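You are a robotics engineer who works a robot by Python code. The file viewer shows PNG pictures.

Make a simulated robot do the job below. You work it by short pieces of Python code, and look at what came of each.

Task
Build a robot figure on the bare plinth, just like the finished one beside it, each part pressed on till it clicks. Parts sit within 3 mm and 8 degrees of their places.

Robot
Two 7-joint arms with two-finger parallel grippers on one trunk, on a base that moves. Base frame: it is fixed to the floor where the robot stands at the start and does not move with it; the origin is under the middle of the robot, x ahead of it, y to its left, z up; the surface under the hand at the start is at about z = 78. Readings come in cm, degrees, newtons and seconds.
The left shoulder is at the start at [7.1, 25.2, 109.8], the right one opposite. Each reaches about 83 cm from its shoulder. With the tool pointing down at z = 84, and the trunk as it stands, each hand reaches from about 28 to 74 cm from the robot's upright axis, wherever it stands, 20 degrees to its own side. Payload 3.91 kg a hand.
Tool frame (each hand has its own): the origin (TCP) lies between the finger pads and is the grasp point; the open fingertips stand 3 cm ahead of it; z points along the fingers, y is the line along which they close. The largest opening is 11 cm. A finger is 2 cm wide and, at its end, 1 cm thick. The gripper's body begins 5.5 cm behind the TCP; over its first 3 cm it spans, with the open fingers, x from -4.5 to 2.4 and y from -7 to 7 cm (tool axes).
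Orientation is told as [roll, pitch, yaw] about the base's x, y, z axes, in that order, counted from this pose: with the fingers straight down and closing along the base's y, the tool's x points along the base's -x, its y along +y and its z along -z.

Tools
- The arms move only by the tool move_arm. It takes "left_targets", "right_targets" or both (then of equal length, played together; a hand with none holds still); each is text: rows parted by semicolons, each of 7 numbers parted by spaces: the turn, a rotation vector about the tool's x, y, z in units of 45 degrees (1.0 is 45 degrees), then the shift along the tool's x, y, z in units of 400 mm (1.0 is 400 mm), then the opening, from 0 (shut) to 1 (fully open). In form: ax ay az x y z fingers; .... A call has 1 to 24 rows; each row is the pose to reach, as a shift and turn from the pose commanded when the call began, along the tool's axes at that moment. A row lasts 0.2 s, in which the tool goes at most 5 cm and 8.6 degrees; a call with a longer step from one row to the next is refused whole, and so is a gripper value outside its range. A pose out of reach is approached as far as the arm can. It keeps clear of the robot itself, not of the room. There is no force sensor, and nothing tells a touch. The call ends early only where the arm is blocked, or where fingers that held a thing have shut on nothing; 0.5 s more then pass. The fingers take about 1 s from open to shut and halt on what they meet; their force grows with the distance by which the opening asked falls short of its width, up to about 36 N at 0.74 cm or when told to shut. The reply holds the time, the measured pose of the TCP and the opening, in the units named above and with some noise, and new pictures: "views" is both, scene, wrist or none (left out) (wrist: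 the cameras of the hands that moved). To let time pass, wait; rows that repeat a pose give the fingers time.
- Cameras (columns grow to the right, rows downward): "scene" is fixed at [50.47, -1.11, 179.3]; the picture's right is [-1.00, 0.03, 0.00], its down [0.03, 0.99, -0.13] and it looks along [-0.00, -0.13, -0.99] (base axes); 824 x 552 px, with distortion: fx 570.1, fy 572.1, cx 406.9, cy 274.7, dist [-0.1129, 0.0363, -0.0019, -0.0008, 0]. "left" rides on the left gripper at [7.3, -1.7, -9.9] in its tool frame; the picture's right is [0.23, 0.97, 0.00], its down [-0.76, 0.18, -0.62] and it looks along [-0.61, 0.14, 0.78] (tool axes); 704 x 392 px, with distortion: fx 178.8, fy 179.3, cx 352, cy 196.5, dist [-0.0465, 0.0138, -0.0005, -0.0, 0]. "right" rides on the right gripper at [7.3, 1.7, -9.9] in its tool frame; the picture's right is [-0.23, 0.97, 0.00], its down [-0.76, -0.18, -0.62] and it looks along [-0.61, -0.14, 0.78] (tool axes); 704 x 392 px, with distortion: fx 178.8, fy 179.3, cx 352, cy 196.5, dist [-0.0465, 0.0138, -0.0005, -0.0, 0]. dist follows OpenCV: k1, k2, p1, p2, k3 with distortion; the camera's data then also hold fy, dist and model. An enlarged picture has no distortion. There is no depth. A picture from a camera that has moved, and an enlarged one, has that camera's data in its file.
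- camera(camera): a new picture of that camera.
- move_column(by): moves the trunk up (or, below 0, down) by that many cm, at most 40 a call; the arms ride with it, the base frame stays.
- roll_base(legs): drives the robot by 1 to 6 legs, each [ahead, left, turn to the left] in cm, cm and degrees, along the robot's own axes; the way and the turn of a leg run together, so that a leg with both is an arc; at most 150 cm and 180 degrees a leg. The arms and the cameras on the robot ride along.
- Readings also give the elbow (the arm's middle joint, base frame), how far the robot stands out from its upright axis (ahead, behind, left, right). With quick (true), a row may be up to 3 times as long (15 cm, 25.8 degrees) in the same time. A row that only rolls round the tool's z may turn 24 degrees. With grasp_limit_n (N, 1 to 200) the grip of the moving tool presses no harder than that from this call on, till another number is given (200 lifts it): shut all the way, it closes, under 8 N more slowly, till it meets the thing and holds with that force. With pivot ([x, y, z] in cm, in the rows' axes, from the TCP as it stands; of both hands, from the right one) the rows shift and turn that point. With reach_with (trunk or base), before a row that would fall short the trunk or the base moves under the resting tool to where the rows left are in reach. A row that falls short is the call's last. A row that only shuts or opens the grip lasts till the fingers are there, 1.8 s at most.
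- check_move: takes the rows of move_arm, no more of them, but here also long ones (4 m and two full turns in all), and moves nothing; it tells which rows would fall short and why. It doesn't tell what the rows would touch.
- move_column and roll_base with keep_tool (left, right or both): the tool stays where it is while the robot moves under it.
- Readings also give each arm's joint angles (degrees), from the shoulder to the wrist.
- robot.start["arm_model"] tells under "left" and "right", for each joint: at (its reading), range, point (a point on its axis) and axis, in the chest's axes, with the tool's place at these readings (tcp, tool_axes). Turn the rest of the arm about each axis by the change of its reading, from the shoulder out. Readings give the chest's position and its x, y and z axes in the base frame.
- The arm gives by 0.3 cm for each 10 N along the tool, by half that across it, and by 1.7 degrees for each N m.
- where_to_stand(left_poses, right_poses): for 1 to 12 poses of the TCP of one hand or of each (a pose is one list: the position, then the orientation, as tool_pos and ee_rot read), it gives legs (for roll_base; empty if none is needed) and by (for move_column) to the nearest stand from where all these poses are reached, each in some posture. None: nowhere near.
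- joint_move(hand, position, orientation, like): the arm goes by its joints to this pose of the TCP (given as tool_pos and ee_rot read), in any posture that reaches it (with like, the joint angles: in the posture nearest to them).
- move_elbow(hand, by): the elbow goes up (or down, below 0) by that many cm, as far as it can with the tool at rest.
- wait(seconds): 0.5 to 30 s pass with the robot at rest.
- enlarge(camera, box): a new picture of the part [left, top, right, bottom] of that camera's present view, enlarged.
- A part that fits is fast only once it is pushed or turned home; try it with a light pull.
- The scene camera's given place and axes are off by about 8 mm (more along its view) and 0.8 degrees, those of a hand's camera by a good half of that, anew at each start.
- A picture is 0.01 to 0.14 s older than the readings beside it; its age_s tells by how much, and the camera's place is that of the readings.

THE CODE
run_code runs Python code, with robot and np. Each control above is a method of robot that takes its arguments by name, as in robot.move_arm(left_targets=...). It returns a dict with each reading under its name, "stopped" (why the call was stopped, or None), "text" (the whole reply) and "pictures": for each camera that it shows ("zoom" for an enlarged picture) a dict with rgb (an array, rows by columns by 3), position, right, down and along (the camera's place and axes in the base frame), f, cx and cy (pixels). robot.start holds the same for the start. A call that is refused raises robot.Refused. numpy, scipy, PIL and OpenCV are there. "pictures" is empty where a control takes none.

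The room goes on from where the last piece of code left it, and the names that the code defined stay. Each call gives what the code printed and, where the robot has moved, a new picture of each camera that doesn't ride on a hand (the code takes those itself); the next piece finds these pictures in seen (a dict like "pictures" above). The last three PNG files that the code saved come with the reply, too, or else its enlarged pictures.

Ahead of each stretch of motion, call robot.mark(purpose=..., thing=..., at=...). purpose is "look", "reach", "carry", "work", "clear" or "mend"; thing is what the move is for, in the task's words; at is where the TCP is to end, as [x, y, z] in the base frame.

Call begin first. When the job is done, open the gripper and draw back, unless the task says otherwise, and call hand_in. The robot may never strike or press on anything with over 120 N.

Request:
begin()

```text
The code runs in /workdir/runs/start0.
time: 0.0
left_tool_pos: [46.2, 0.72, 110.34]
left_ee_rot: [0.0, -0.1, 0.1]
left_finger_gap: 10.99
left_joint angles: [147.6, 13.0, -91.3, 88.5, -63.2, 95.5, -103.4]
left_elbow: [36.6, 29.86, 125.02]
right_tool_pos: [32.46, -28.5, 113.87]
right_ee_rot: [0.1, 0.1, 0.0]
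right_finger_gap: 11.01
right_joint angles: [28.9, 129.6, 32.9, 126.0, 138.9, -87.3, 47.2]
right_elbow: [10.39, -49.89, 132.44]
trunk travel left (down, up): [-36.2, 15.2]
robot x, y, heading: [-0.27, -0.02, -0.1]
stands out: [50.7, 30.3, 35.7, 57.8]
chest position: [5.42, 0.01, 110.78]
chest axes: [[0.8666, 0.0, -0.499], [0.0, 1.0, 0.0], [0.499, 0.0, 0.8666]]
at 0 s; pictures: scene
```

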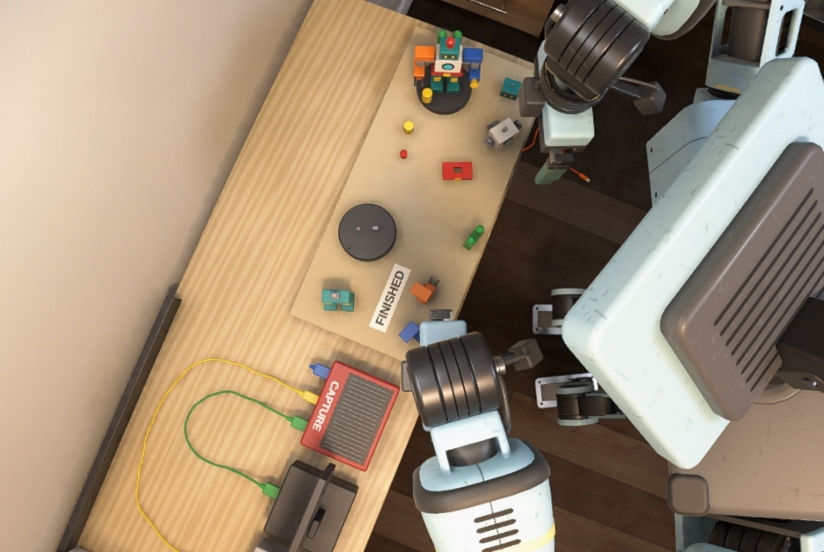

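```python
from PIL import Image
import os
print(os.getcwd())
print(robot.start.keys())
print({k:(v if k!='rgb' else v.shape) for k,v in robot.start['pictures']['scene'].items()})
def save(p,name):
    Image.fromarray(p['rgb']).save(name)
r=robot.enlarge(camera='scene',box=[390,15,540,125])
z1=r['pictures']['zoom']; save(z1,'z1.png')
print(r['text'])
print({k:(v if k!='rgb' else v.shape) for k,v in z1.items()})
r=robot.camera(camera='left'); L0=r['pictures']['left']; save(L0,'L0.png')
r=robot.camera(camera='right'); R0=r['pictures']['right']; save(R0,'R0.png')
print({k:(v if k!='rgb' else v.shape) for k,v in L0.items()})
print(robot.start['arm_model'])
```

```text
/workdir/runs/start0
dict_keys(['stopped', 'text', 'time', 'left_tool_pos', 'left_ee_rot', 'left_finger_gap', 'left_joint angles', 'left_elbow', 'right_tool_pos', 'right_ee_rot', 'right_finger_gap', 'right_joint angles', 'right_elbow', 'trunk travel left (down, up)', 'robot x, y, heading', 'stands out', 'chest position', 'chest axes', 'pictures', 'arm_model'])
{'position': array([ 50.47,  -1.11, 179.3 ]), 'right': array([-0.9995,  0.0319,  0.    ]), 'down': array([ 0.0317,  0.9905, -0.1337]), 'along': array([-0.0043, -0.1336, -0.991 ]), 'f': 570.1, 'cx': 406.9, 'cy': 274.7, 'fy': 572.1, 'dist': array([-0.1129,  0.0363, -0.0019, -0.0008,  0.    ]), 'model': 'radial', 'age_s': 0.101, 'rgb': (552, 824, 3)}
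4.75 times; it has an f, cx and cy of its own
{'position': array([ 50.47,  -1.11, 179.3 ]), 'right': array([-0.9995,  0.0319,  0.    ]), 'down': array([ 0.0317,  0.9905, -0.1337]), 'along': array([-0.0043, -0.1336, -0.991 ]), 'f': 2710.3, 'cx': 127.2, 'cy': 1262.8, 'age_s': 0.101, 'rgb': (549, 824, 3)}
{'position': array([ 38.8 ,  -1.03, 120.21]), 'right': array([-2.284e-01,  9.736e-01, -5.000e-04]), 'down': array([0.76  , 0.1786, 0.6249]), 'along': array([ 0.6085,  0.1424, -0.7806]), 'f': 178.8, 'cx': 352.0, 'cy': 196.5, 'fy': 179.3, 'dist': array([-0.0465,  0.0138, -0.0005, -0.    ,  0.    ]), 'model': 'radial', 'age_s': 0.035, 'rgb': (392, 704, 3)}
{'left': {'at': [147.61, 12.96, -91.25, 88.46, -63.16, 95.53, -103.39], 'range': [[-66.0, 170.0], [-23.0, 147.0], [-147.0, 147.0], [2.0, 144.0], [-164.0, 164.0], [-115.0, 115.0], [-172.0, 172.0]], 'point': [[2.0, 18.2, 0.0], [2.0, 25.2, 0.0], [7.21, 27.44, 8.22], [19.79, 29.74, 27.92], [22.84, 20.98, 32.34], [26.03, 0.76, 36.51], [28.78, 0.76, 31.74]], 'axis': [[0.0, -1.0, 0.0], [-0.8444, 0.0, 0.5357], [-0.5221, -0.2243, -0.8229], [0.8416, 0.0213, -0.5397], [-0.1526, 0.9679, -0.1997], [0.8423, 0.2331, 0.486], [-0.4998, 0.0004, 0.8661]], 'slides': [False, False, False, False, False, False, False], 'tcp': [35.53, 0.75, 20.05], 'tool_axes': [[-0.8661, -0.0015, -0.4998], [-0.0011, 1.0, -0.0011], [0.4998, -0.0004, -0.8661]]}, 'right': {'at': [28.89, 129.56, 32.93, 126.0, 138.86, -87.25, 47.22], 'range': [[-66.0, 170.0], [-23.0, 147.0], [-147.0, 147.0], [2.0, 144.0], [-164.0, 164.0], [-115.0, 115.0], [-172.0, 172.0]], 'point': [[2.0, -18.2, 0.0], [2.0, -25.2, 0.0], [-1.07, -32.9, 5.57], [-6.64, -49.82, 20.88], [-0.44, -43.87, 26.51], [12.34, -28.55, 32.72], [15.08, -28.55, 27.96]], 'axis': [[0.0, -1.0, 0.0], [-0.8756, 0.0, -0.4831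], [-0.3077, -0.7709, 0.5577], [-0.7886, 0.5346, 0.3039], [0.6116, 0.7332, 0.2972], [0.636, -0.6791, 0.3667], [0.4994, -0.0001, -0.8664]], 'slides': [False, False, False, False, False, False, False], 'tcp': [21.83, -28.55, 16.26], 'tool_axes': [[-0.8664, -0.0002, -0.4994], [-0.0001, 1.0, -0.0002], [0.4994, -0.0001, -0.8664]]}}
at 0 s; pictures: z1.png, L0.png, R0.png
```

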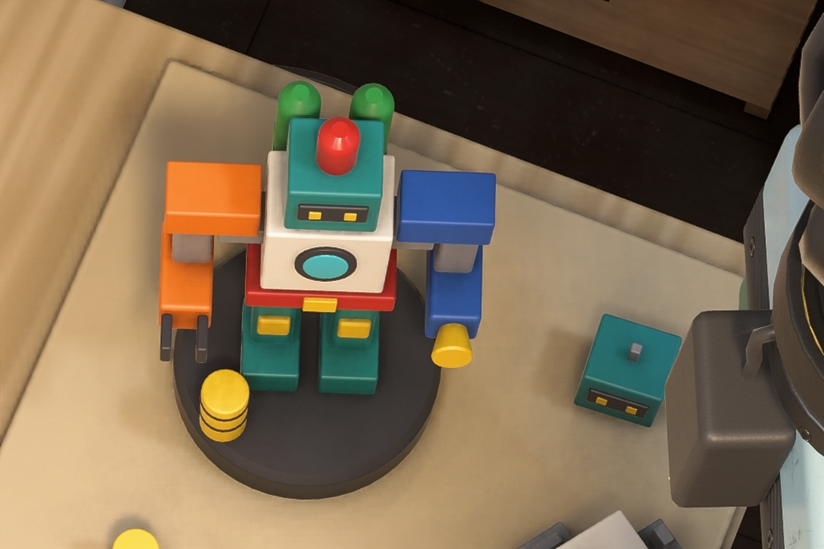

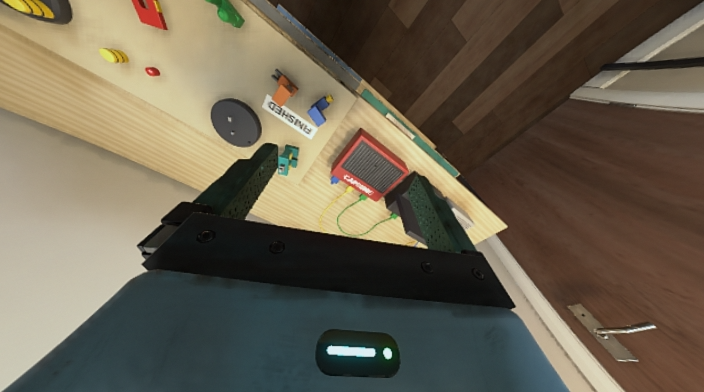

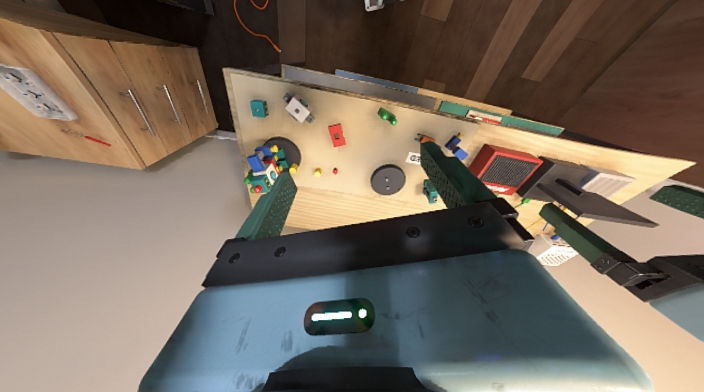

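```python
Z={}
def zoom(cam,box,name):
    r=robot.enlarge(camera=cam,box=box)
    p=r['pictures']['zoom']; Z[name]=p; save(p,name+'.png'); return p
zoom('scene',[410,20,500,120],'model')
zoom('scene',[470,70,560,160],'headtorso')
zoom('scene',[390,110,490,190],'belt')
```

```text
at 0 s; pictures: model.png, headtorso.png, belt.png
```

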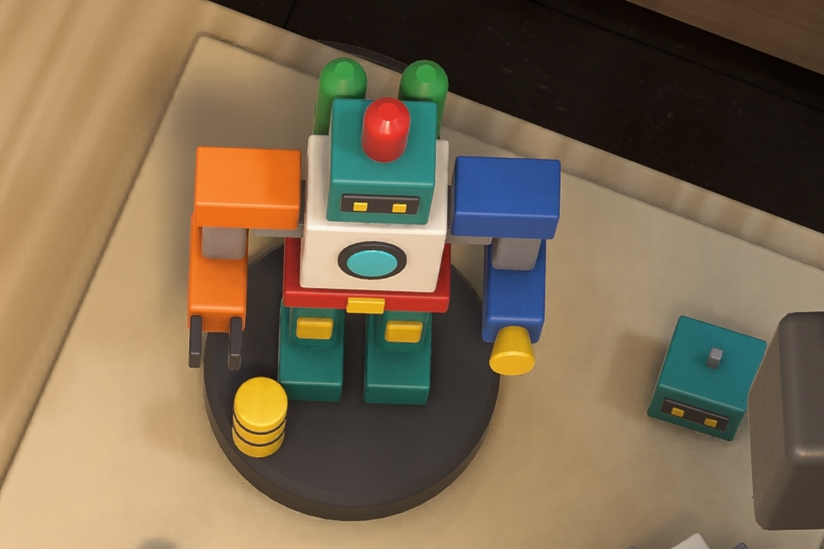

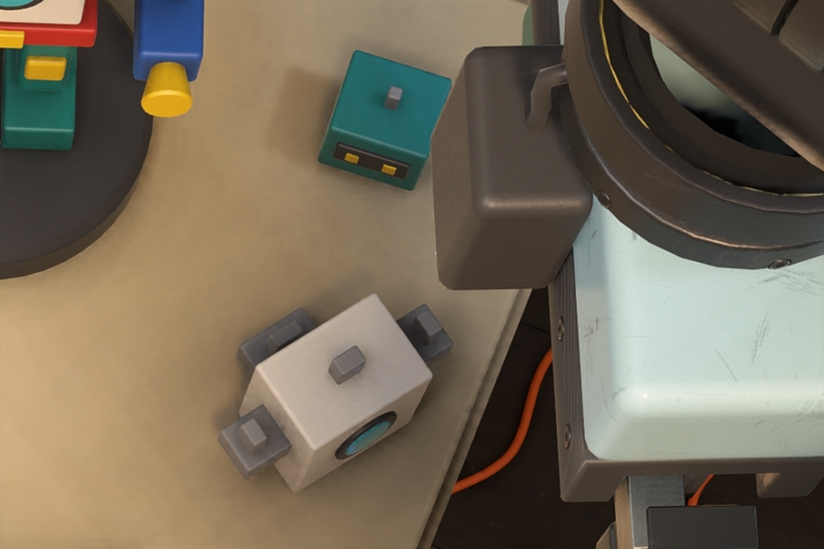

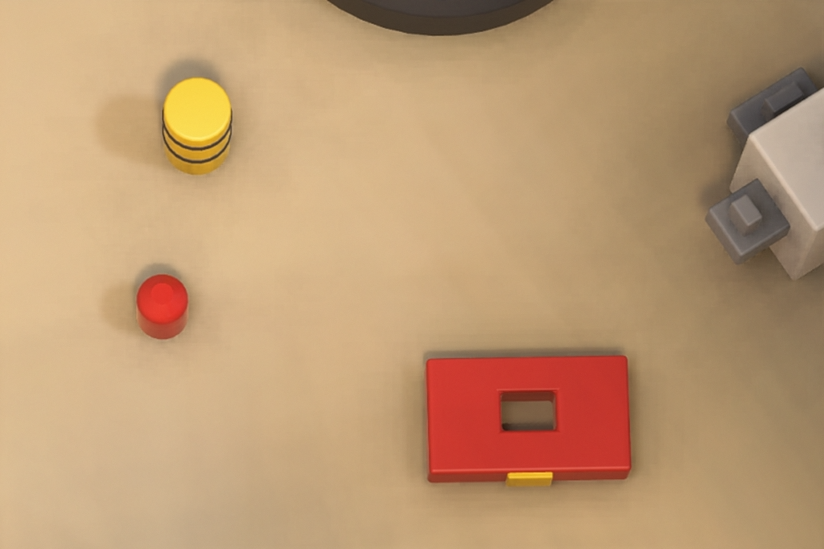

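```python
zoom('scene',[320,195,420,270],'plinth')
zoom('scene',[440,210,510,265],'pack')
zoom('scene',[380,265,470,350],'arms')
```

```text
at 0 s; pictures: plinth.png, pack.png, arms.png
```

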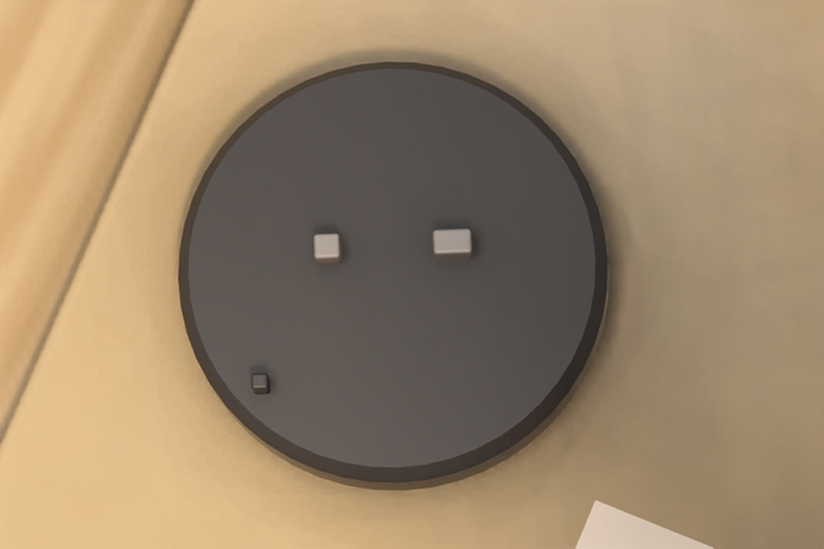

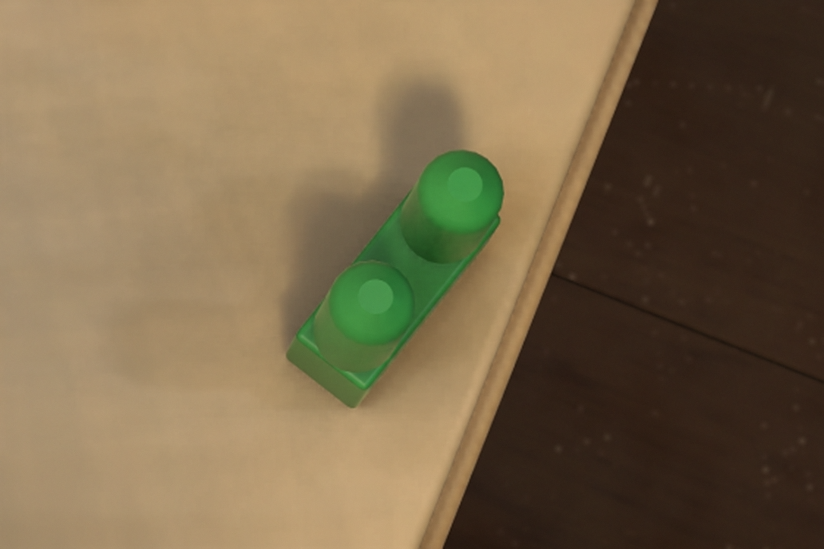

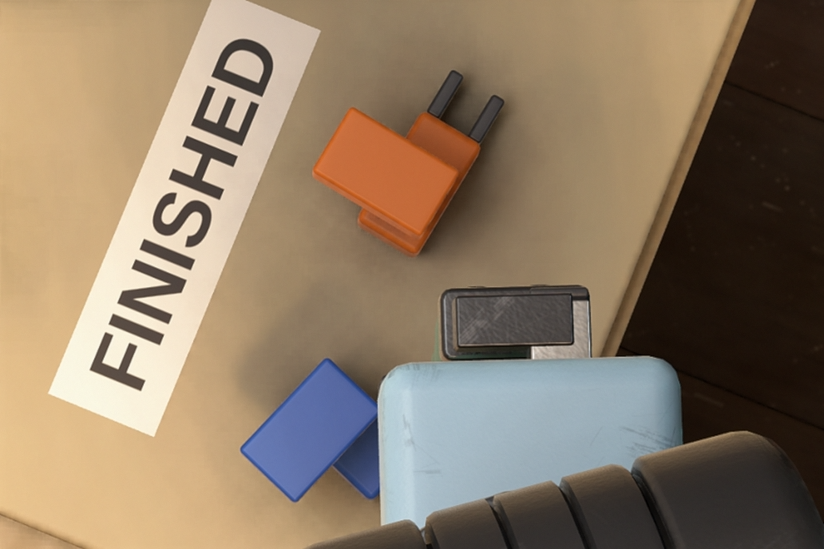

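```python
zoom('scene',[305,275,375,325],'legs')
zoom('right',[230,125,330,205],'Rmodel')
zoom('left',[250,55,350,185],'Larms')
```

```text
at 0 s; pictures: legs.png, Rmodel.png, Larms.png
```

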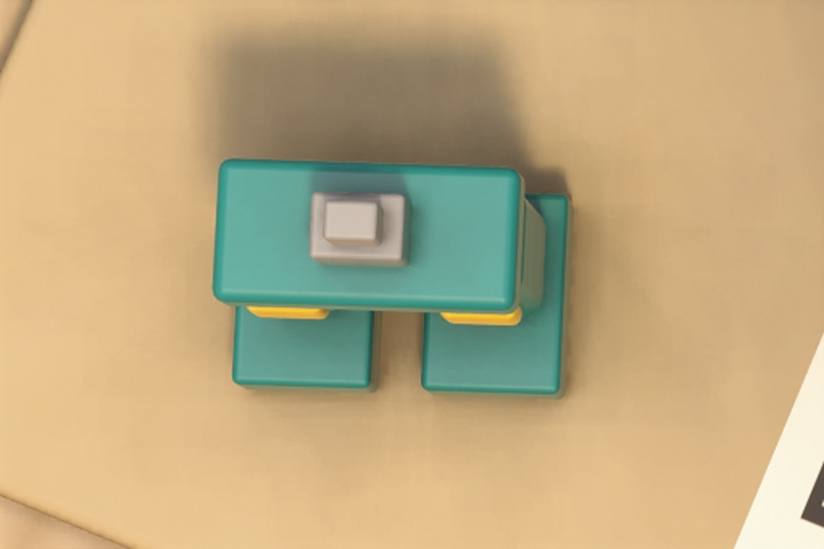

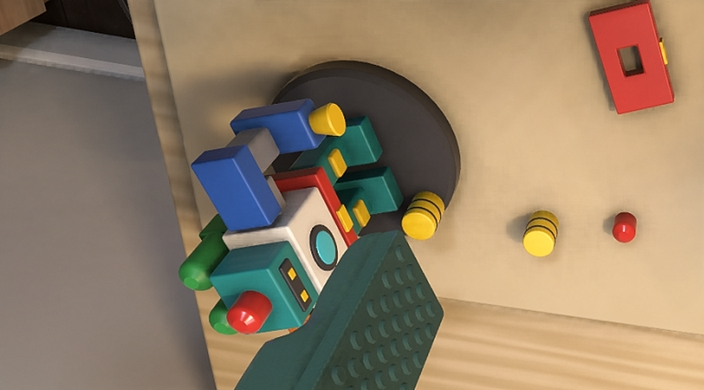

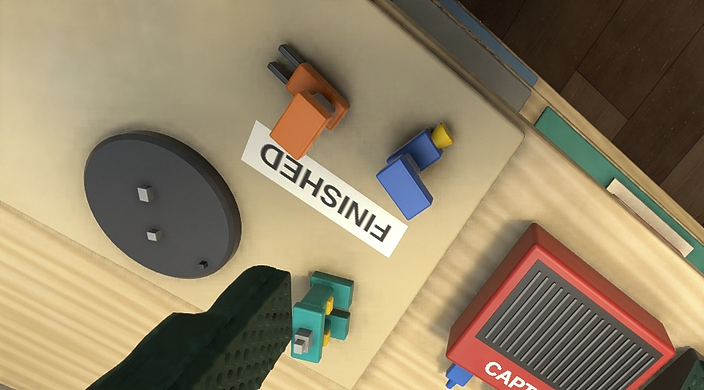

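```python
for i in range(5):
    r=robot.camera(camera='right'); p=r['pictures']['right']
    print(r['text'][:300], p['position'],p['right'],p['down'],p['along'])
print(r.keys())
zoom('right',[240,85,350,150],'R_headtorso')
zoom('right',[360,150,450,210],'R_plinth')
zoom('right',[370,100,480,165],'R_arms')
```

```text
taken [ 24.97 -26.91 123.82] [2.263e-01 9.741e-01 7.000e-04] [ 0.7616 -0.1774  0.6234] [ 0.6074 -0.1406 -0.7819]
taken [ 24.97 -26.91 123.82] [2.263e-01 9.741e-01 7.000e-04] [ 0.7616 -0.1774  0.6234] [ 0.6074 -0.1406 -0.7819]
taken [ 24.97 -26.91 123.82] [2.263e-01 9.741e-01 7.000e-04] [ 0.7616 -0.1774  0.6234] [ 0.6074 -0.1406 -0.7819]
taken [ 24.97 -26.91 123.82] [2.263e-01 9.741e-01 7.000e-04] [ 0.7616 -0.1774  0.6234] [ 0.6074 -0.1406 -0.7819]
taken [ 24.97 -26.91 123.82] [2.263e-01 9.741e-01 7.000e-04] [ 0.7616 -0.1774  0.6234] [ 0.6074 -0.1406 -0.7819]
dict_keys(['stopped', 'text', 'taken', 'pictures'])
at 0 s; pictures: R_headtorso.png, R_plinth.png, R_arms.png
```

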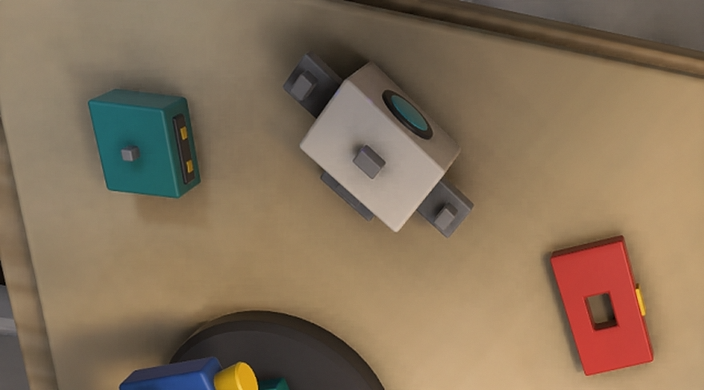

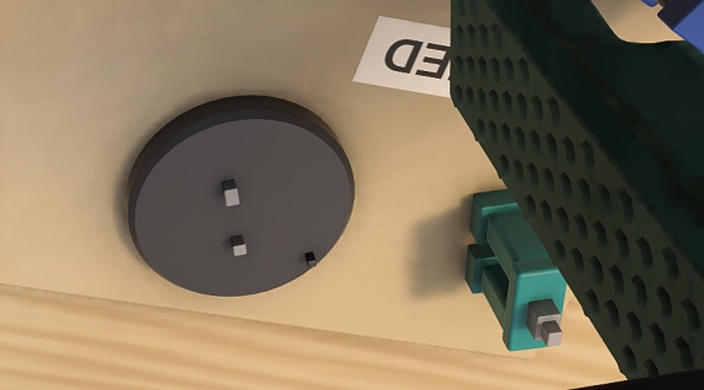

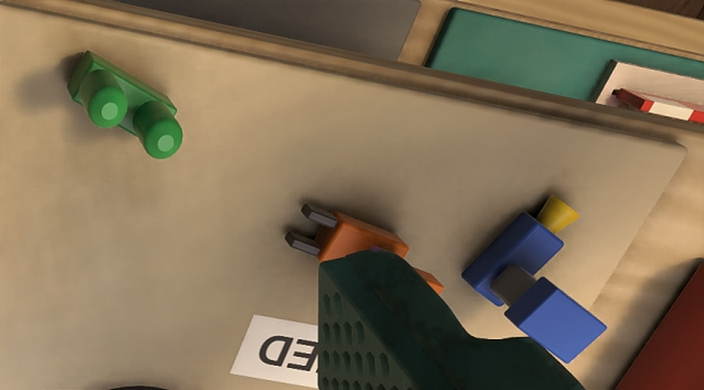

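```python
from scipy.spatial.transform import Rotation as Rot
from scipy.optimize import least_squares
import cv2
CAM={}
for n in Z: CAM[n]='right' if n.startswith('R') else 'left' if n.startswith('L') else 'scene'
def zoom(cam,box,name):
    r=robot.enlarge(camera=cam,box=[int(round(b)) for b in box])
    p=r['pictures']['zoom']; Z[name]=p; CAM[name]=cam; save(p,name+'.png'); return p
zoom('left',[85,0,200,85],'L_belt')
zoom('left',[180,0,280,55],'L_pack')
zoom('left',[255,60,345,140],'L_arms2')
for n in Z: print(n,Z[n]['f'],Z[n]['cx'],Z[n]['cy'])
```

```text
model 3001.9 152.3 1366.5
headtorso 3357.2 -235.7 1225.5
belt 3853.5 185.0 1120.7
plinth 4175.7 683.3 583.5
pack 5681.4 -269.5 645.2
arms 3685.2 294.3 62.2
legs 6241.5 1147.0 -3.0
Rmodel 854.0 703.2 348.7
Larms 520.0 507.9 423.7
R_headtorso 1028.6 689.2 658.1
R_plinth 1148.8 6.5 302.6
R_arms 1033.8 -81.2 572.5
L_belt 779.6 1291.7 885.7
L_pack 1196.2 1198.3 1361.3
L_arms2 834.1 601.7 654.5
at 0 s; pictures: L_belt.png, L_pack.png, L_arms2.png
```

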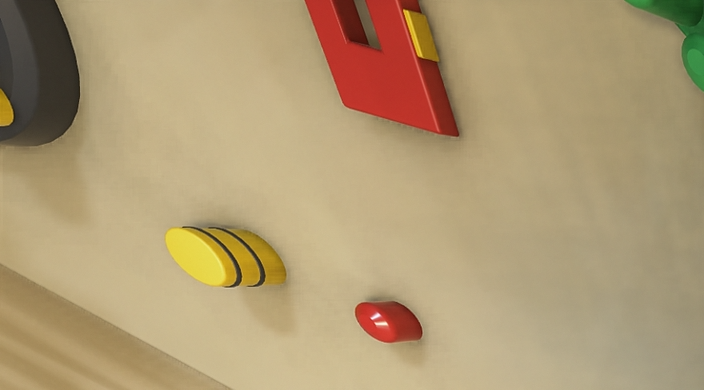

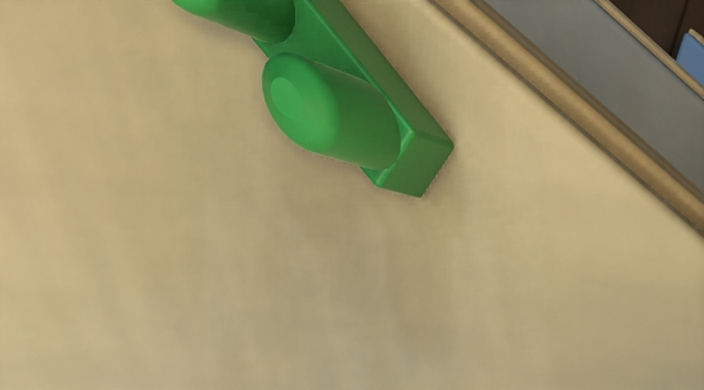

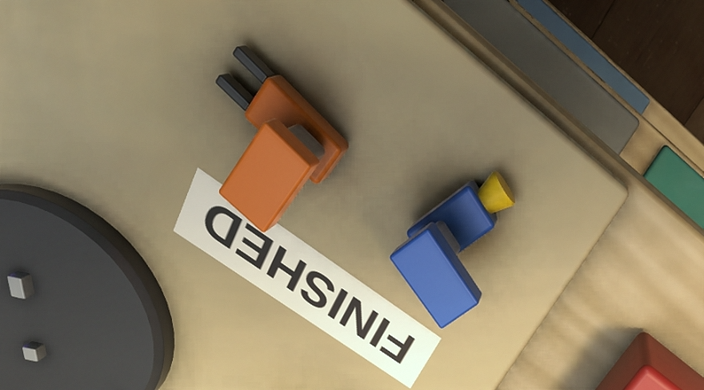

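```python
OBS=[] # (pic, point, u, v)
def ob(pic,**k):
    global OBS
    OBS=[o for o in OBS if not(o[0]==pic and o[1] in k)]
    for n,(u,v) in k.items(): OBS.append((pic,n,u,v))
ob('plinth',sA=(326.5,246),sB=(452,241),sC=(260,381),lab1=(596,501))
ob('R_plinth',sA=(239,248.5),sB=(232,197),sC=(311,262),lab2=(379,16),lab1=(353,81),legtop=(552,339))
ob('Larms',sA=(152,236),sB=(142.5,194),sC=(202,265),lab2=(257,121),lab1=(241,160),lab3=(408,226),lab4=(390,257),legtop=(298,347))
ob('L_arms2',sA=(31,353),sB=(16,287),lab2=(198,168),lab1=(174,231),lab3=(441,338),lab4=(411,388),bl1=(391,258),bl2=(442,327),bl3=(479,294),bl4=(432,223),or1=(221,192),or2=(264,231),or3=(310,167),or4=(265,124))
ob('arms',lab2=(321,31),lab3=(154,436),lab4=(48,393),bl1=(327,359),bl2=(241,451),bl3=(294,502),or1=(351,108),or2=(313,173),or3=(423,236),or4=(459,172))
ob('R_arms',lab2=(254,315),lab1=(231,373),bl1=(505,316),bl2=(568,362),bl3=(606,327),bl4=(547,278),pk1=(108,110),pk2=(165,143))
ob('pack',pk1=(464,184),pk2=(376,296))
ob('L_pack',pk2=(286,99))
ob('legs',legtop=(351,220))
ob('headtorso',hstud=(395,92),tstud=(347,360),tR=(249,430),tL=(428,322),t1=(375,294),t2=(432,375),t3=(314,446),t4=(256,365),h1=(357,51),h4=(333,126),h3=(425,154))
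ob('R_headtorso',hstud=(128,155),tstud=(368,165),tR=(445,219),tL=(301,89),t1=(301,147),t3=(444,173),t4=(396,231),h1=(107,189),h4=(180,197))
ob('belt',b1=(427,360),b2=(627,355),b3=(631,468),b4=(428,473),bar=(197,109),ant=(162,293))
ob('R_headtorso',b1=(585,374),b2=(551,256),b3=(623,240),b4=(653,360))
ob('Rmodel',b1=(615,113),bar=(539,241),ant=(625,231),mant=(243,319),mbar=(420,224),mpk2=(193,277))
ob('L_belt',b1=(343,106),bar=(197,257))
ob('model',mant=(386,113),mbar=(260,401),mpk2=(425,71))
def Rm(p): 
    M=np.stack([p['right'],p['down'],p['along']],1); U,_,V=np.linalg.svd(M); return U@V
COR={c:np.zeros(6) for c in ['scene','left','right']}
def campose(name,cor=None):
    p=Z[name]; c=(cor or COR)[CAM[name]]; R=Rm(p)
    return R@Rot.from_rotvec(c[:3]).as_matrix(), p['position']+R@c[3:]
def proj(name,X,cor=None):
    R,t=campose(name,cor); p=Z[name]
    Y=(np.atleast_2d(X)-t)@R
    x=Y[:,0]/Y[:,2]; y=Y[:,1]/Y[:,2]
    if 'dist' in p:
        k1,k2,p1,p2,k3=p['dist']; r2=x*x+y*y; s=1+k1*r2+k2*r2**2+k3*r2**3
        x,y=x*s+2*p1*x*y+p2*(r2+2*x*x), y*s+p1*(r2+2*y*y)+2*p2*x*y
    return np.stack([p['cx']+p['f']*x,p['cy']+p.get('fy',p['f'])*y],1)
def ray(name,u,v):
    R,t=campose(name); p=Z[name]
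    if 'dist' in p:
        K=np.array([[p['f'],0,p['cx']],[0,p['fy'],p['cy']],[0,0,1]])
        x,y=cv2.undistortPoints(np.array([[[u,v]]],float),K,np.array(p['dist']))[0,0]
    else: x,y=(u-p['cx'])/p['f'],(v-p['cy'])/p['f']
    d=R@np.array([x,y,1.]); return t,d/np.linalg.norm(d)
def onz(name,u,v,z):
    t,d=ray(name,u,v); return t+d*(z-t[2])/d[2]
def tri(obs):
    A=np.zeros((3,3));b=np.zeros(3)
    for n,u,v in obs:
        t,d=ray(n,u,v); M=np.eye(3)-np.outer(d,d); A+=M; b+=M@t
    return np.linalg.solve(A,b)
names=sorted({o[1] for o in OBS})
P0=np.array([tri([(o[0],o[2],o[3]) for o in OBS if o[1]==n]) for n in names])
SAMEZ=[['lab1','lab2','lab3','lab4'],['sA','sB'],['b1','b2','b3','b4'],['t1','t3','t4'],['pk1','pk2']]
```

```text
at 0 s; pictures: none, as the robot has not moved
```

```python
np.set_printoptions(precision=2,suppress=True,linewidth=160)
names=sorted({n for n in {o[1] for o in OBS} if len({CAM[o[0]] for o in OBS if o[1]==n})>1})
P0=np.array([tri([(o[0],o[2],o[3]) for o in OBS if o[1]==n]) for n in names])
SAMEZ=[['lab1','lab2','lab3','lab4'],['sA','sB'],['b1','b2','b3','b4'],['t1','t3','t4'],['pk1','pk2']]
def res(x):
    cor={'scene':x[:6],'left':x[6:12],'right':x[12:18]}; P=dict(zip(names,x[18:].reshape(-1,3)))
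    r=[]
    for pic,n,u,v in OBS:
        if n in P: r+=list((proj(pic,P[n],cor)[0]-[u,v])/1.0)
    for c,s in (('scene',1),('left',.55),('right',.55)):
        r+=list(cor[c][:3]/np.radians(.5*s))+list(cor[c][3:]/(.55*s))
    for g in SAMEZ:
        for n in g[1:]: r.append((P[n][2]-P[g[0]][2])/0.05)
    return np.array(r)
s=least_squares(res,np.r_[np.zeros(18),P0.ravel()],loss='soft_l1')
COR={'scene':s.x[:6],'left':s.x[6:12],'right':s.x[12:18]}
for c in COR: print(c,np.degrees(COR[c][:3]),COR[c][3:])
PT=dict(zip(names,s.x[18:].reshape(-1,3)))
for n in names: print(n,PT[n],[(o[0],np.round(proj(o[0],PT[n])[0]-o[2:],1).tolist()) for o in OBS if o[1]==n])
```

```text
scene [ 0.14  0.32 -0.47] [-0.13 -0.6   0.27]
left [-0.2  -0.01 -0.05] [ 0.24 -0.14  0.24]
right [-0.12 -0.06  0.11] [-0.06  0.23 -0.32]
ant [ 49.64 -37.72  79.89] [('belt', [0.1, 0.5]), ('Rmodel', [-3.2, 0.7])]
b1 [ 42.57 -35.91  79.5 ] [('belt', [0.1, -2.2]), ('R_headtorso', [0.5, 0.2]), ('Rmodel', [2.1, -0.0]), ('L_belt', [0.4, -0.3])]
b2 [ 37.2  -35.85  79.5 ] [('belt', [0.1, 0.6]), ('R_headtorso', [-0.9, 0.4])]
b3 [ 37.23 -32.71  79.52] [('belt', [-0.3, 0.6]), ('R_headtorso', [-1.4, -0.2])]
b4 [ 42.65 -32.73  79.49] [('belt', [0.2, -0.2]), ('R_headtorso', [0.5, 0.3])]
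bar [ 48.59 -42.46  80.87] [('belt', [0.3, 0.2]), ('Rmodel', [-0.6, 0.2]), ('L_belt', [0.0, 0.3])]
bl1 [48.97 -7.1  83.39] [('L_arms2', [2.3, -7.3]), ('arms', [-0.5, -0.7]), ('R_arms', [0.4, 0.7])]
bl2 [51.22 -4.73 84.32] [('L_arms2', [0.3, 0.3]), ('arms', [0.4, 0.1]), ('R_arms', [-0.5, 0.4])]
bl3 [49.89 -3.4  84.24] [('L_arms2', [-0.3, 8.0]), ('arms', [0.7, 0.3]), ('R_arms', [-0.4, -0.3])]
bl4 [47.56 -5.66 83.46] [('L_arms2', [0.4, -0.5]), ('R_arms', [-0.1, 0.6])]
h1 [ 30.33 -51.51  81.15] [('headtorso', [0.1, -1.3]), ('R_headtorso', [3.7, -0.4])]
h4 [ 31.22 -48.97  81.25] [('headtorso', [-0.0, 0.1]), ('R_headtorso', [-0.1, 0.0])]
hstud [ 29.34 -49.84  81.69] [('headtorso', [0.1, -0.5]), ('R_headtorso', [0.6, -0.2])]
lab1 [ 51.66 -17.57  78.85] [('plinth', [-0.9, 0.1]), ('R_plinth', [0.4, -0.4]), ('Larms', [-0.0, -0.5]), ('L_arms2', [-0.5, -0.3]), ('R_arms', [-0.0, -0.3])]
lab2 [ 48.84 -16.35  78.83] [('R_plinth', [0.6, -0.1]), ('Larms', [-1.0, -0.7]), ('L_arms2', [-0.3, -0.2]), ('arms', [-1.1, -0.1]), ('R_arms', [0.6, -0.5])]
lab3 [53.62 -5.36 78.85] [('Larms', [-0.5, -0.0]), ('L_arms2', [-0.3, -0.6]), ('arms', [-0.3, 0.4])]
lab4 [56.47 -6.58 78.84] [('Larms', [-1.5, 0.3]), ('L_arms2', [-0.8, -0.4]), ('arms', [-0.0, 0.8])]
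legtop [ 61.57 -11.37  86.58] [('R_plinth', [0.5, -1.0]), ('Larms', [0.2, 1.3]), ('legs', [-0.1, -0.3])]
mant [ 41.77 -51.19  94.79] [('Rmodel', [-0.7, 0.2]), ('model', [-0.1, 0.5])]
mbar [ 45.13 -48.01  82.49] [('Rmodel', [-1.1, 0.4]), ('model', [-0.0, 0.5])]
mpk2 [ 40.31 -53.7   92.82] [('Rmodel', [-1.4, 0.2]), ('model', [-0.2, 0.7])]
or1 [ 48.18 -13.53  84.13] [('L_arms2', [-0.1, -0.1]), ('arms', [-0.1, 0.1])]
or2 [ 49.2  -11.88  84.21] [('L_arms2', [1.5, 0.8]), ('arms', [0.5, -0.9])]
or3 [ 46.43 -10.1   84.67] [('L_arms2', [-0.2, -0.2]), ('arms', [-0.1, 0.2])]
or4 [ 45.45 -11.75  84.51] [('L_arms2', [-0.3, -0.3]), ('arms', [-0.2, 0.3])]
pk1 [ 36.84 -22.51  83.73] [('R_arms', [0.4, 1.1]), ('pack', [0.4, -0.1])]
pk2 [ 38.44 -20.59  83.77] [('R_arms', [-0.4, -0.2]), ('pack', [-0.1, -0.1]), ('L_pack', [0.3, -0.0])]
sA [ 57.93 -23.55  81.07] [('plinth', [0.3, -0.1]), ('R_plinth', [0.6, 0.0]), ('Larms', [-0.1, 0.1]), ('L_arms2', [-0.3, 0.6])]
sB [ 54.93 -23.6   81.1 ] [('plinth', [0.0, -0.2]), ('R_plinth', [-0.4, -0.7]), ('Larms', [0.4, 0.7]), ('L_arms2', [0.3, 0.1])]
sC [ 59.58 -20.34  80.89] [('plinth', [-0.1, -0.1]), ('R_plinth', [0.3, -0.7]), ('Larms', [-0.4, 0.7])]
t1 [ 30.46 -43.    82.5 ] [('headtorso', [-0.4, -0.6]), ('R_headtorso', [0.5, -0.8])]
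t3 [ 32.53 -38.21  82.51] [('headtorso', [-0.2, 0.5]), ('R_headtorso', [-0.6, -0.1])]
t4 [ 34.12 -40.82  82.48] [('headtorso', [0.7, 0.1]), ('R_headtorso', [0.1, 1.0])]
tL [ 28.76 -42.32  81.94] [('headtorso', [-0.1, -0.8]), ('R_headtorso', [0.9, -0.4])]
tR [ 34.3  -39.08  81.63] [('headtorso', [0.2, 0.9]), ('R_headtorso', [-1.3, 0.6])]
tstud [ 31.52 -40.65  83.13] [('headtorso', [0.0, 0.0]), ('R_headtorso', [-0.0, 0.0])]
at 0 s; pictures: none, as the robot has not moved
```

```python
import time; print(os.cpu_count())
zoom('right',[240,135,305,200],'Rmodel2')
zoom('right',[278,88,320,124],'R_torso')
zoom('scene',[480,112,528,153],'torso')
```

```text
2
at 0 s; pictures: Rmodel2.png, R_torso.png, torso.png
```

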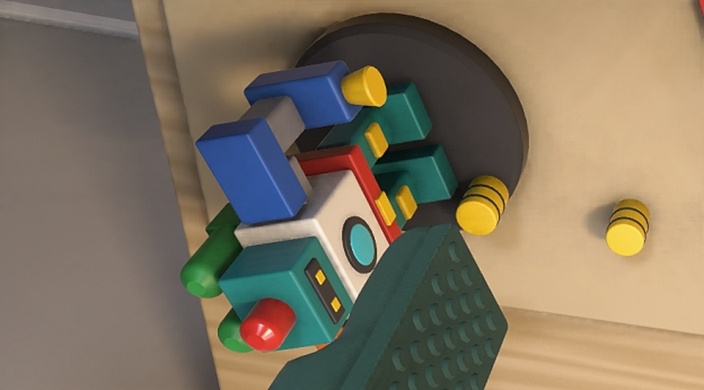

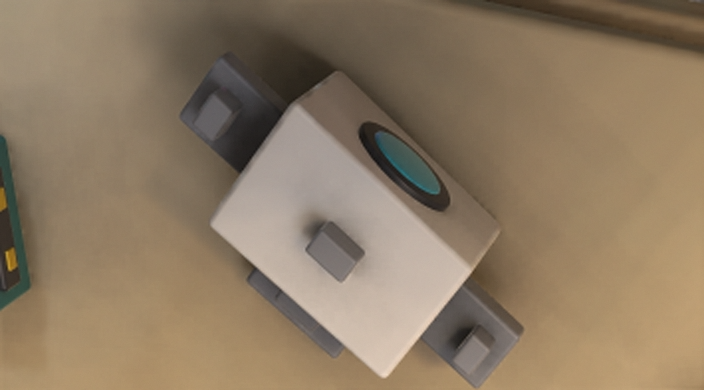

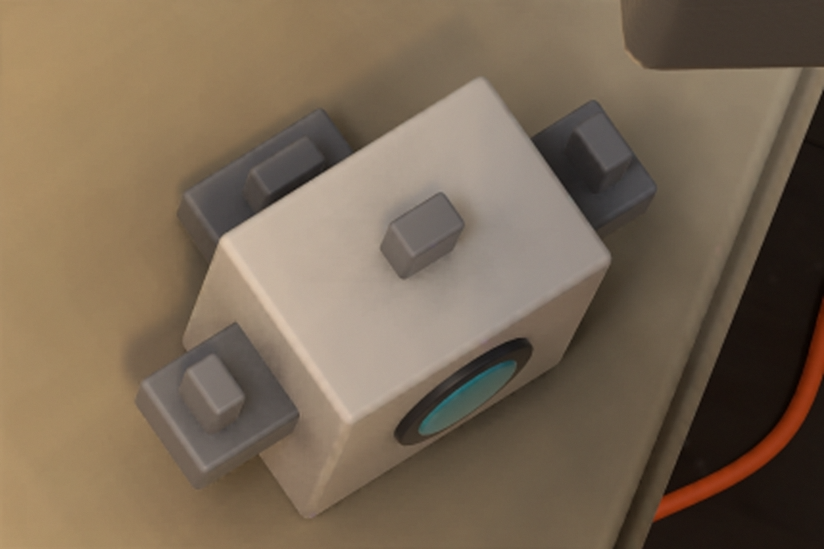

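```python
def T(*a): return tri(list(a))
def vh(pic,top,bot,zb):
    # height of a vertical edge whose foot lies at zb
    B=onz(pic,*bot,zb); t,d=ray(pic,*top)
    s=np.dot(B[:2]-t[:2],d[:2])/np.dot(d[:2],d[:2]); return B,t+s*d
for z in (80.0,80.2,80.4):
    for pic,pts in (('plinth',[(188,268),(596,268),(392,69),(392,467)]),('R_plinth',[(135,225),(250,119),(353,195),(232,296),(160,160),(320,140)])):
        Q=np.array([onz(pic,*p,z)[:2] for p in pts]); A=np.c_[2*Q,np.ones(len(Q))]; c=np.linalg.lstsq(A,(Q**2).sum(1),rcond=None)[0]
        print(z,pic,c[:2],np.sqrt(c[2]+c[0]**2+c[1]**2))
print('legs hip',T(('legs',219,158),('R_plinth',506,351)),T(('legs',524,168),('R_plinth',519,272)))
print('legs stud',T(('legs',311,192),('R_plinth',530,337)),T(('legs',405,194),('R_plinth',534,315)))
for p in [(219,158),(524,168),(517,313),(212,303)]: print(onz('legs',*p,84.9))
for p in [(311,192),(405,194),(403,262),(309,259)]: print(onz('legs',*p,85.8))
for p in [(326,199),(378,201),(377,241),(325,239)]: print(onz('legs',*p,86.5))
for p in [(232,385),(374,389),(421,390),(563,395),(570,195)]: print(onz('legs',*p,80.0))
print('foot',T(('legs',570,195),('R_plinth',483,207)))
print('torso')
for a,b in [((482,76),(210,226)),((611,260),(296,103)),((350,421),(469,270)),((221,236),(385,379))]: print(T(('torso',*a),('R_torso',*b)))
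print('brR');
for a,b in [((141,383),(478,387)),((203,472),(524,332)),((298,413),(465,283))]: print(T(('torso',*a),('R_torso',*b)))
print('brL');
for a,b in [((595,99),(179,119)),((657,187),(223,59))]: print(T(('torso',*a),('R_torso',*b)))
print('brB');
for a,b in [((321,108),(246,279)),((183,193),(338,358))]: print(T(('torso',*a),('R_torso',*b)))
print('studs',T(('torso',216,379),('R_torso',472,355)),T(('torso',604,141),('R_torso',212,120)),T(('torso',428,223),('R_torso',333,256)))
print('blue',[onz('arms',*p,84.3) for p in [(327,358),(240,451),(294,503)]],[onz('R_arms',*p,84.3) for p in [(519,326),(568,362),(607,327),(556,290)]])
print('orange',[onz('arms',*p,84.3) for p in [(351,107),(312,173),(423,236),(460,172)]])
print('model')
for n,a,b in [('blue bo',(561,159),(196,145)),('blue fo',(558,208),(243,129)),('blue fi',(454,205),(292,218)),('blue bi',(456,156),(244,224)),('head fl',(434,190),(293,269)),('head bl',(438,101),(218,279)),('torso bl',(449,140),(236,235)),('torso fl',(446,228),(318,215)),('belt fl',(450,293),(352,148))]:
    print(n,T(('model',*a),('Rmodel2',*b)))
```

```text
80.0 plinth [ 56.44 -23.24] 4.9230356872326455
80.0 R_plinth [ 56.73 -23.12] 4.9604653048504765
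80.2 plinth [ 56.42 -23.19] 4.913100960487385
80.2 R_plinth [ 56.59 -23.14] 4.93802495343775
80.4 plinth [ 56.41 -23.15] 4.903166233741082
80.4 R_plinth [ 56.45 -23.16] 4.915584602024512
legs hip [ 63.8  -12.57  84.62] [ 59.14 -12.26  84.75]
legs stud [ 62.29 -11.91  85.55] [ 60.87 -11.85  85.7 ]
[ 63.76 -12.53  84.9 ]
[ 59.14 -12.27  84.9 ]
[ 59.27 -10.07  84.9 ]
[ 63.88 -10.33  84.9 ]
[ 62.26 -11.88  85.8 ]
[ 60.85 -11.82  85.8 ]
[ 60.89 -10.79  85.8 ]
[ 62.29 -10.87  85.8 ]
[ 61.95 -11.7   86.5 ]
[ 61.17 -11.65  86.5 ]
[ 61.19 -11.05  86.5 ]
[ 61.97 -11.1   86.5 ]
[64.26 -9.46 80.  ]
[62.   -9.34 80.  ]
[61.26 -9.31 80.  ]
[59.01 -9.18 80.  ]
[ 58.86 -12.37  80.  ]
foot [ 58.83 -12.33  80.17]
torso
[ 30.48 -43.03  82.53]
[ 28.82 -40.4   82.41]
[ 32.5  -38.19  82.44]
[ 34.14 -40.79  82.51]
brR
[ 35.09 -39.29  81.06]
[ 34.27 -37.96  80.98]
[ 32.97 -38.75  81.18]
brL
[ 28.65 -43.23  81.21]
[ 27.87 -41.88  81.26]
brB
[ 32.1  -43.99  79.3 ]
[ 34.13 -42.66  79.46]
studs [ 34.21 -38.93  82.03] [ 28.75 -42.27  82.04] [ 31.47 -40.59  83.31]
blue [array([48.97, -7.06, 84.3 ]), array([51.26, -4.74, 84.3 ]), array([49.91, -3.38, 84.3 ])] [array([49.  , -6.94, 84.3 ]), array([51.22, -4.71, 84.3 ]), array([49.89, -3.37, 84.3 ]), array([47.68, -5.68, 84.3 ])]
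orange [array([ 48.18, -13.54,  84.3 ]), array([ 49.24, -11.84,  84.3 ]), array([ 46.41, -10.14,  84.3 ]), array([ 45.41, -11.78,  84.3 ])]
model
blue bo [ 36.02 -51.46  91.59]
blue fo [ 36.09 -50.15  90.88]
blue fi [ 39.41 -50.05  91.38]
blue bi [ 39.25 -51.79  91.35]
head fl [ 40.25 -49.43  93.61]
head bl [ 40.04 -52.27  93.59]
torso bl [ 39.49 -52.17  91.59]
torso fl [ 39.66 -49.4   91.04]
belt fl [ 39.1  -49.35  86.92]
at 0 s; pictures: none, as the robot has not moved
```

```python
zoom('left',[150,130,300,230],'L_f1')
zoom('left',[370,160,500,260],'L_f2')
zoom('right',[530,170,704,310],'R_otherhand')
```

```text
at 0 s; pictures: L_f1.png, L_f2.png, R_otherhand.png
```

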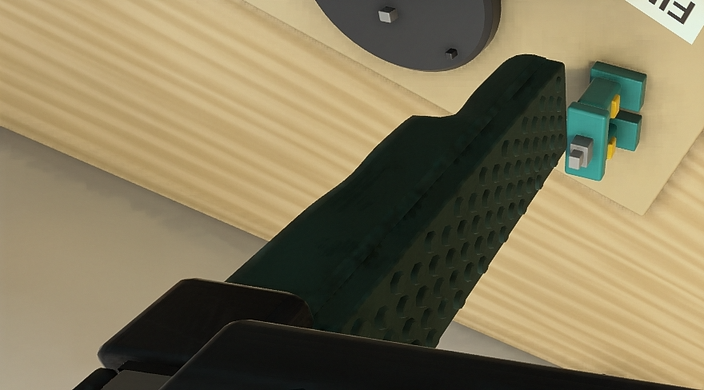

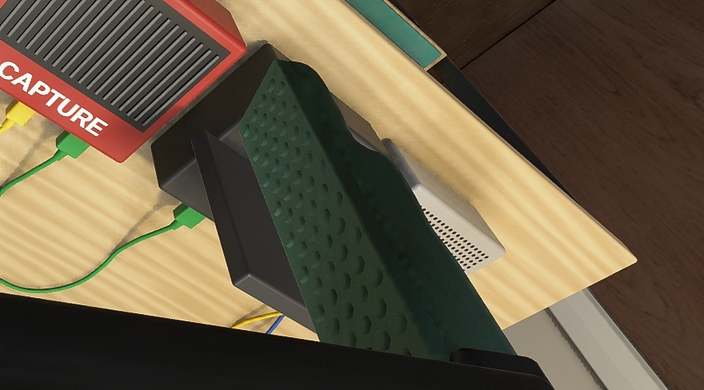

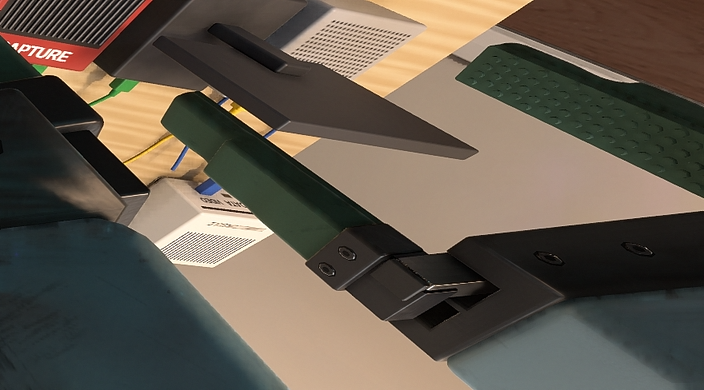

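```python
zoom('scene',[505,60,675,195],'S_rhand')
zoom('right',[220,160,320,250],'R_f1')
zoom('right',[400,130,520,215],'R_f2')
```

```text
at 0 s; pictures: S_rhand.png, R_f1.png, R_f2.png
```

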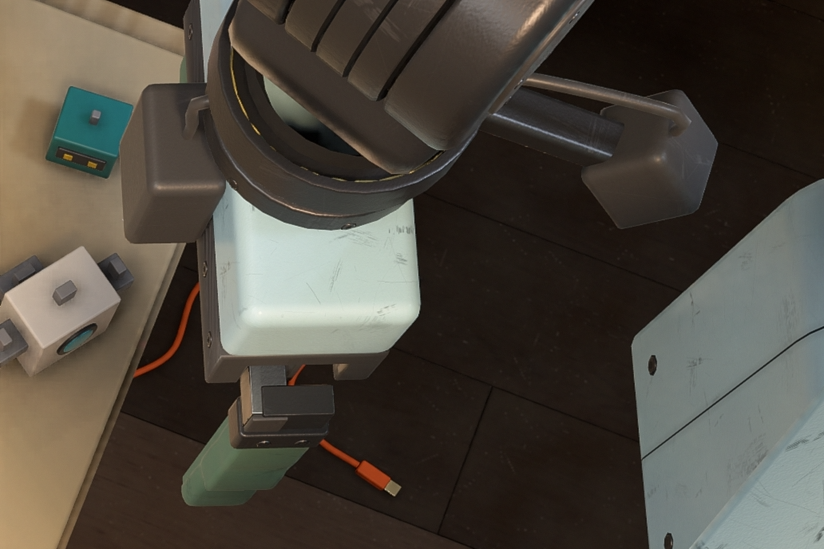

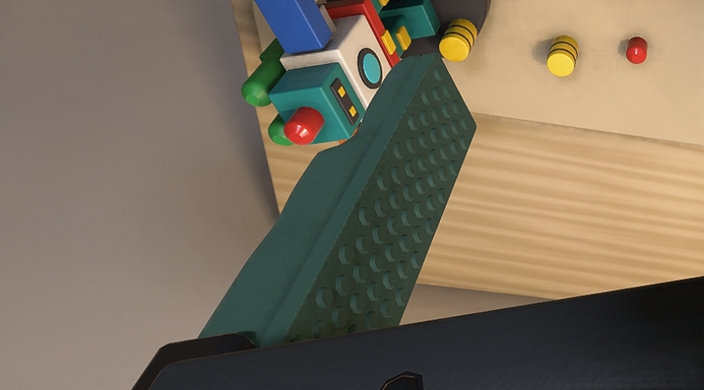

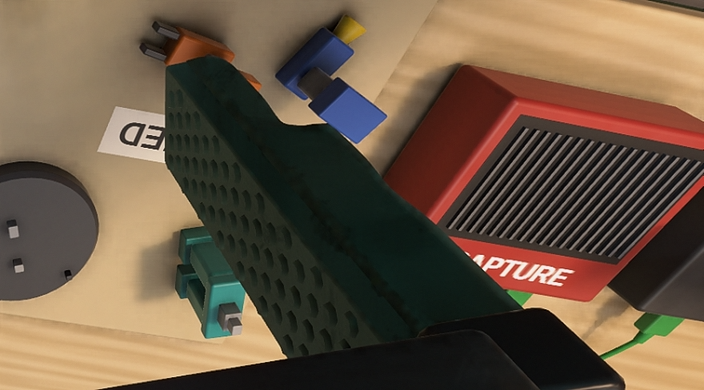

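```python
R0T=np.diag([-1.,1,-1])
def Rtool(rpy): return Rot.from_euler('xyz',rpy,degrees=True).as_matrix()@R0T
ST=robot.start
for h,l in (('left',[('L_f1',565,63,-5.5),('L_f1',566,147,-5.5),('L_f2',277,60,5.5),('L_f2',239,130,5.5)]),('right',[('R_f1',439,54,-5.5),('R_f1',476,126,-5.5),('R_f2',166,66,5.5),('R_f2',166,162,5.5)])):
    Rt=Rtool(ST[h+'_ee_rot']); pt=np.array(ST[h+'_tool_pos'])
    p=Z[l[0][0]]; print(h,'cam in tool',(p['position']-pt)@Rt); print(np.round(Rt.T@Rm(p),4).tolist())
    for n,u,v,y in l:
        t,d=ray(n,u,v); t=(t-pt)@Rt; d=d@Rt
        print(n,t+d*(y-t[1])/d[1], t+d*(3-t[2])/d[2])
print(ST['left_tool_pos'],ST['left_ee_rot'],ST['left_joint angles'])
```

```text
left cam in tool [ 7.39 -1.74 -9.88]
[[0.2267, -0.7614, -0.6074], [0.974, 0.1773, 0.1413], [0.0001, -0.6236, 0.7817]]
L_f1 [ 1.28 -5.5   2.57] [ 1.06 -5.64  3.  ]
L_f1 [-0.51 -5.5   2.48] [-0.85 -5.67  3.  ]
L_f2 [1.03 5.5  2.92] [0.99 5.54 3.  ]
L_f2 [-0.93  5.5   2.92] [-0.98  5.54  3.  ]
right cam in tool [ 7.51  1.61 -9.93]
[[-0.2263, -0.7604, -0.6087], [0.9741, -0.1763, -0.1419], [0.0006, -0.625, 0.7806]]
R_f1 [ 1.06 -5.5   2.86] [ 0.99 -5.57  3.  ]
R_f1 [-0.76 -5.5   2.82] [-0.87 -5.59  3.  ]
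R_f2 [1.08 5.5  2.95] [1.06 5.51 3.  ]
R_f2 [-0.8  5.5  2.9] [-0.86  5.53  3.  ]
[46.2, 0.72, 110.34] [0.0, -0.1, 0.1] [147.6, 13.0, -91.3, 88.5, -63.2, 95.5, -103.4]
at 0 s; pictures: none, as the robot has not moved
```

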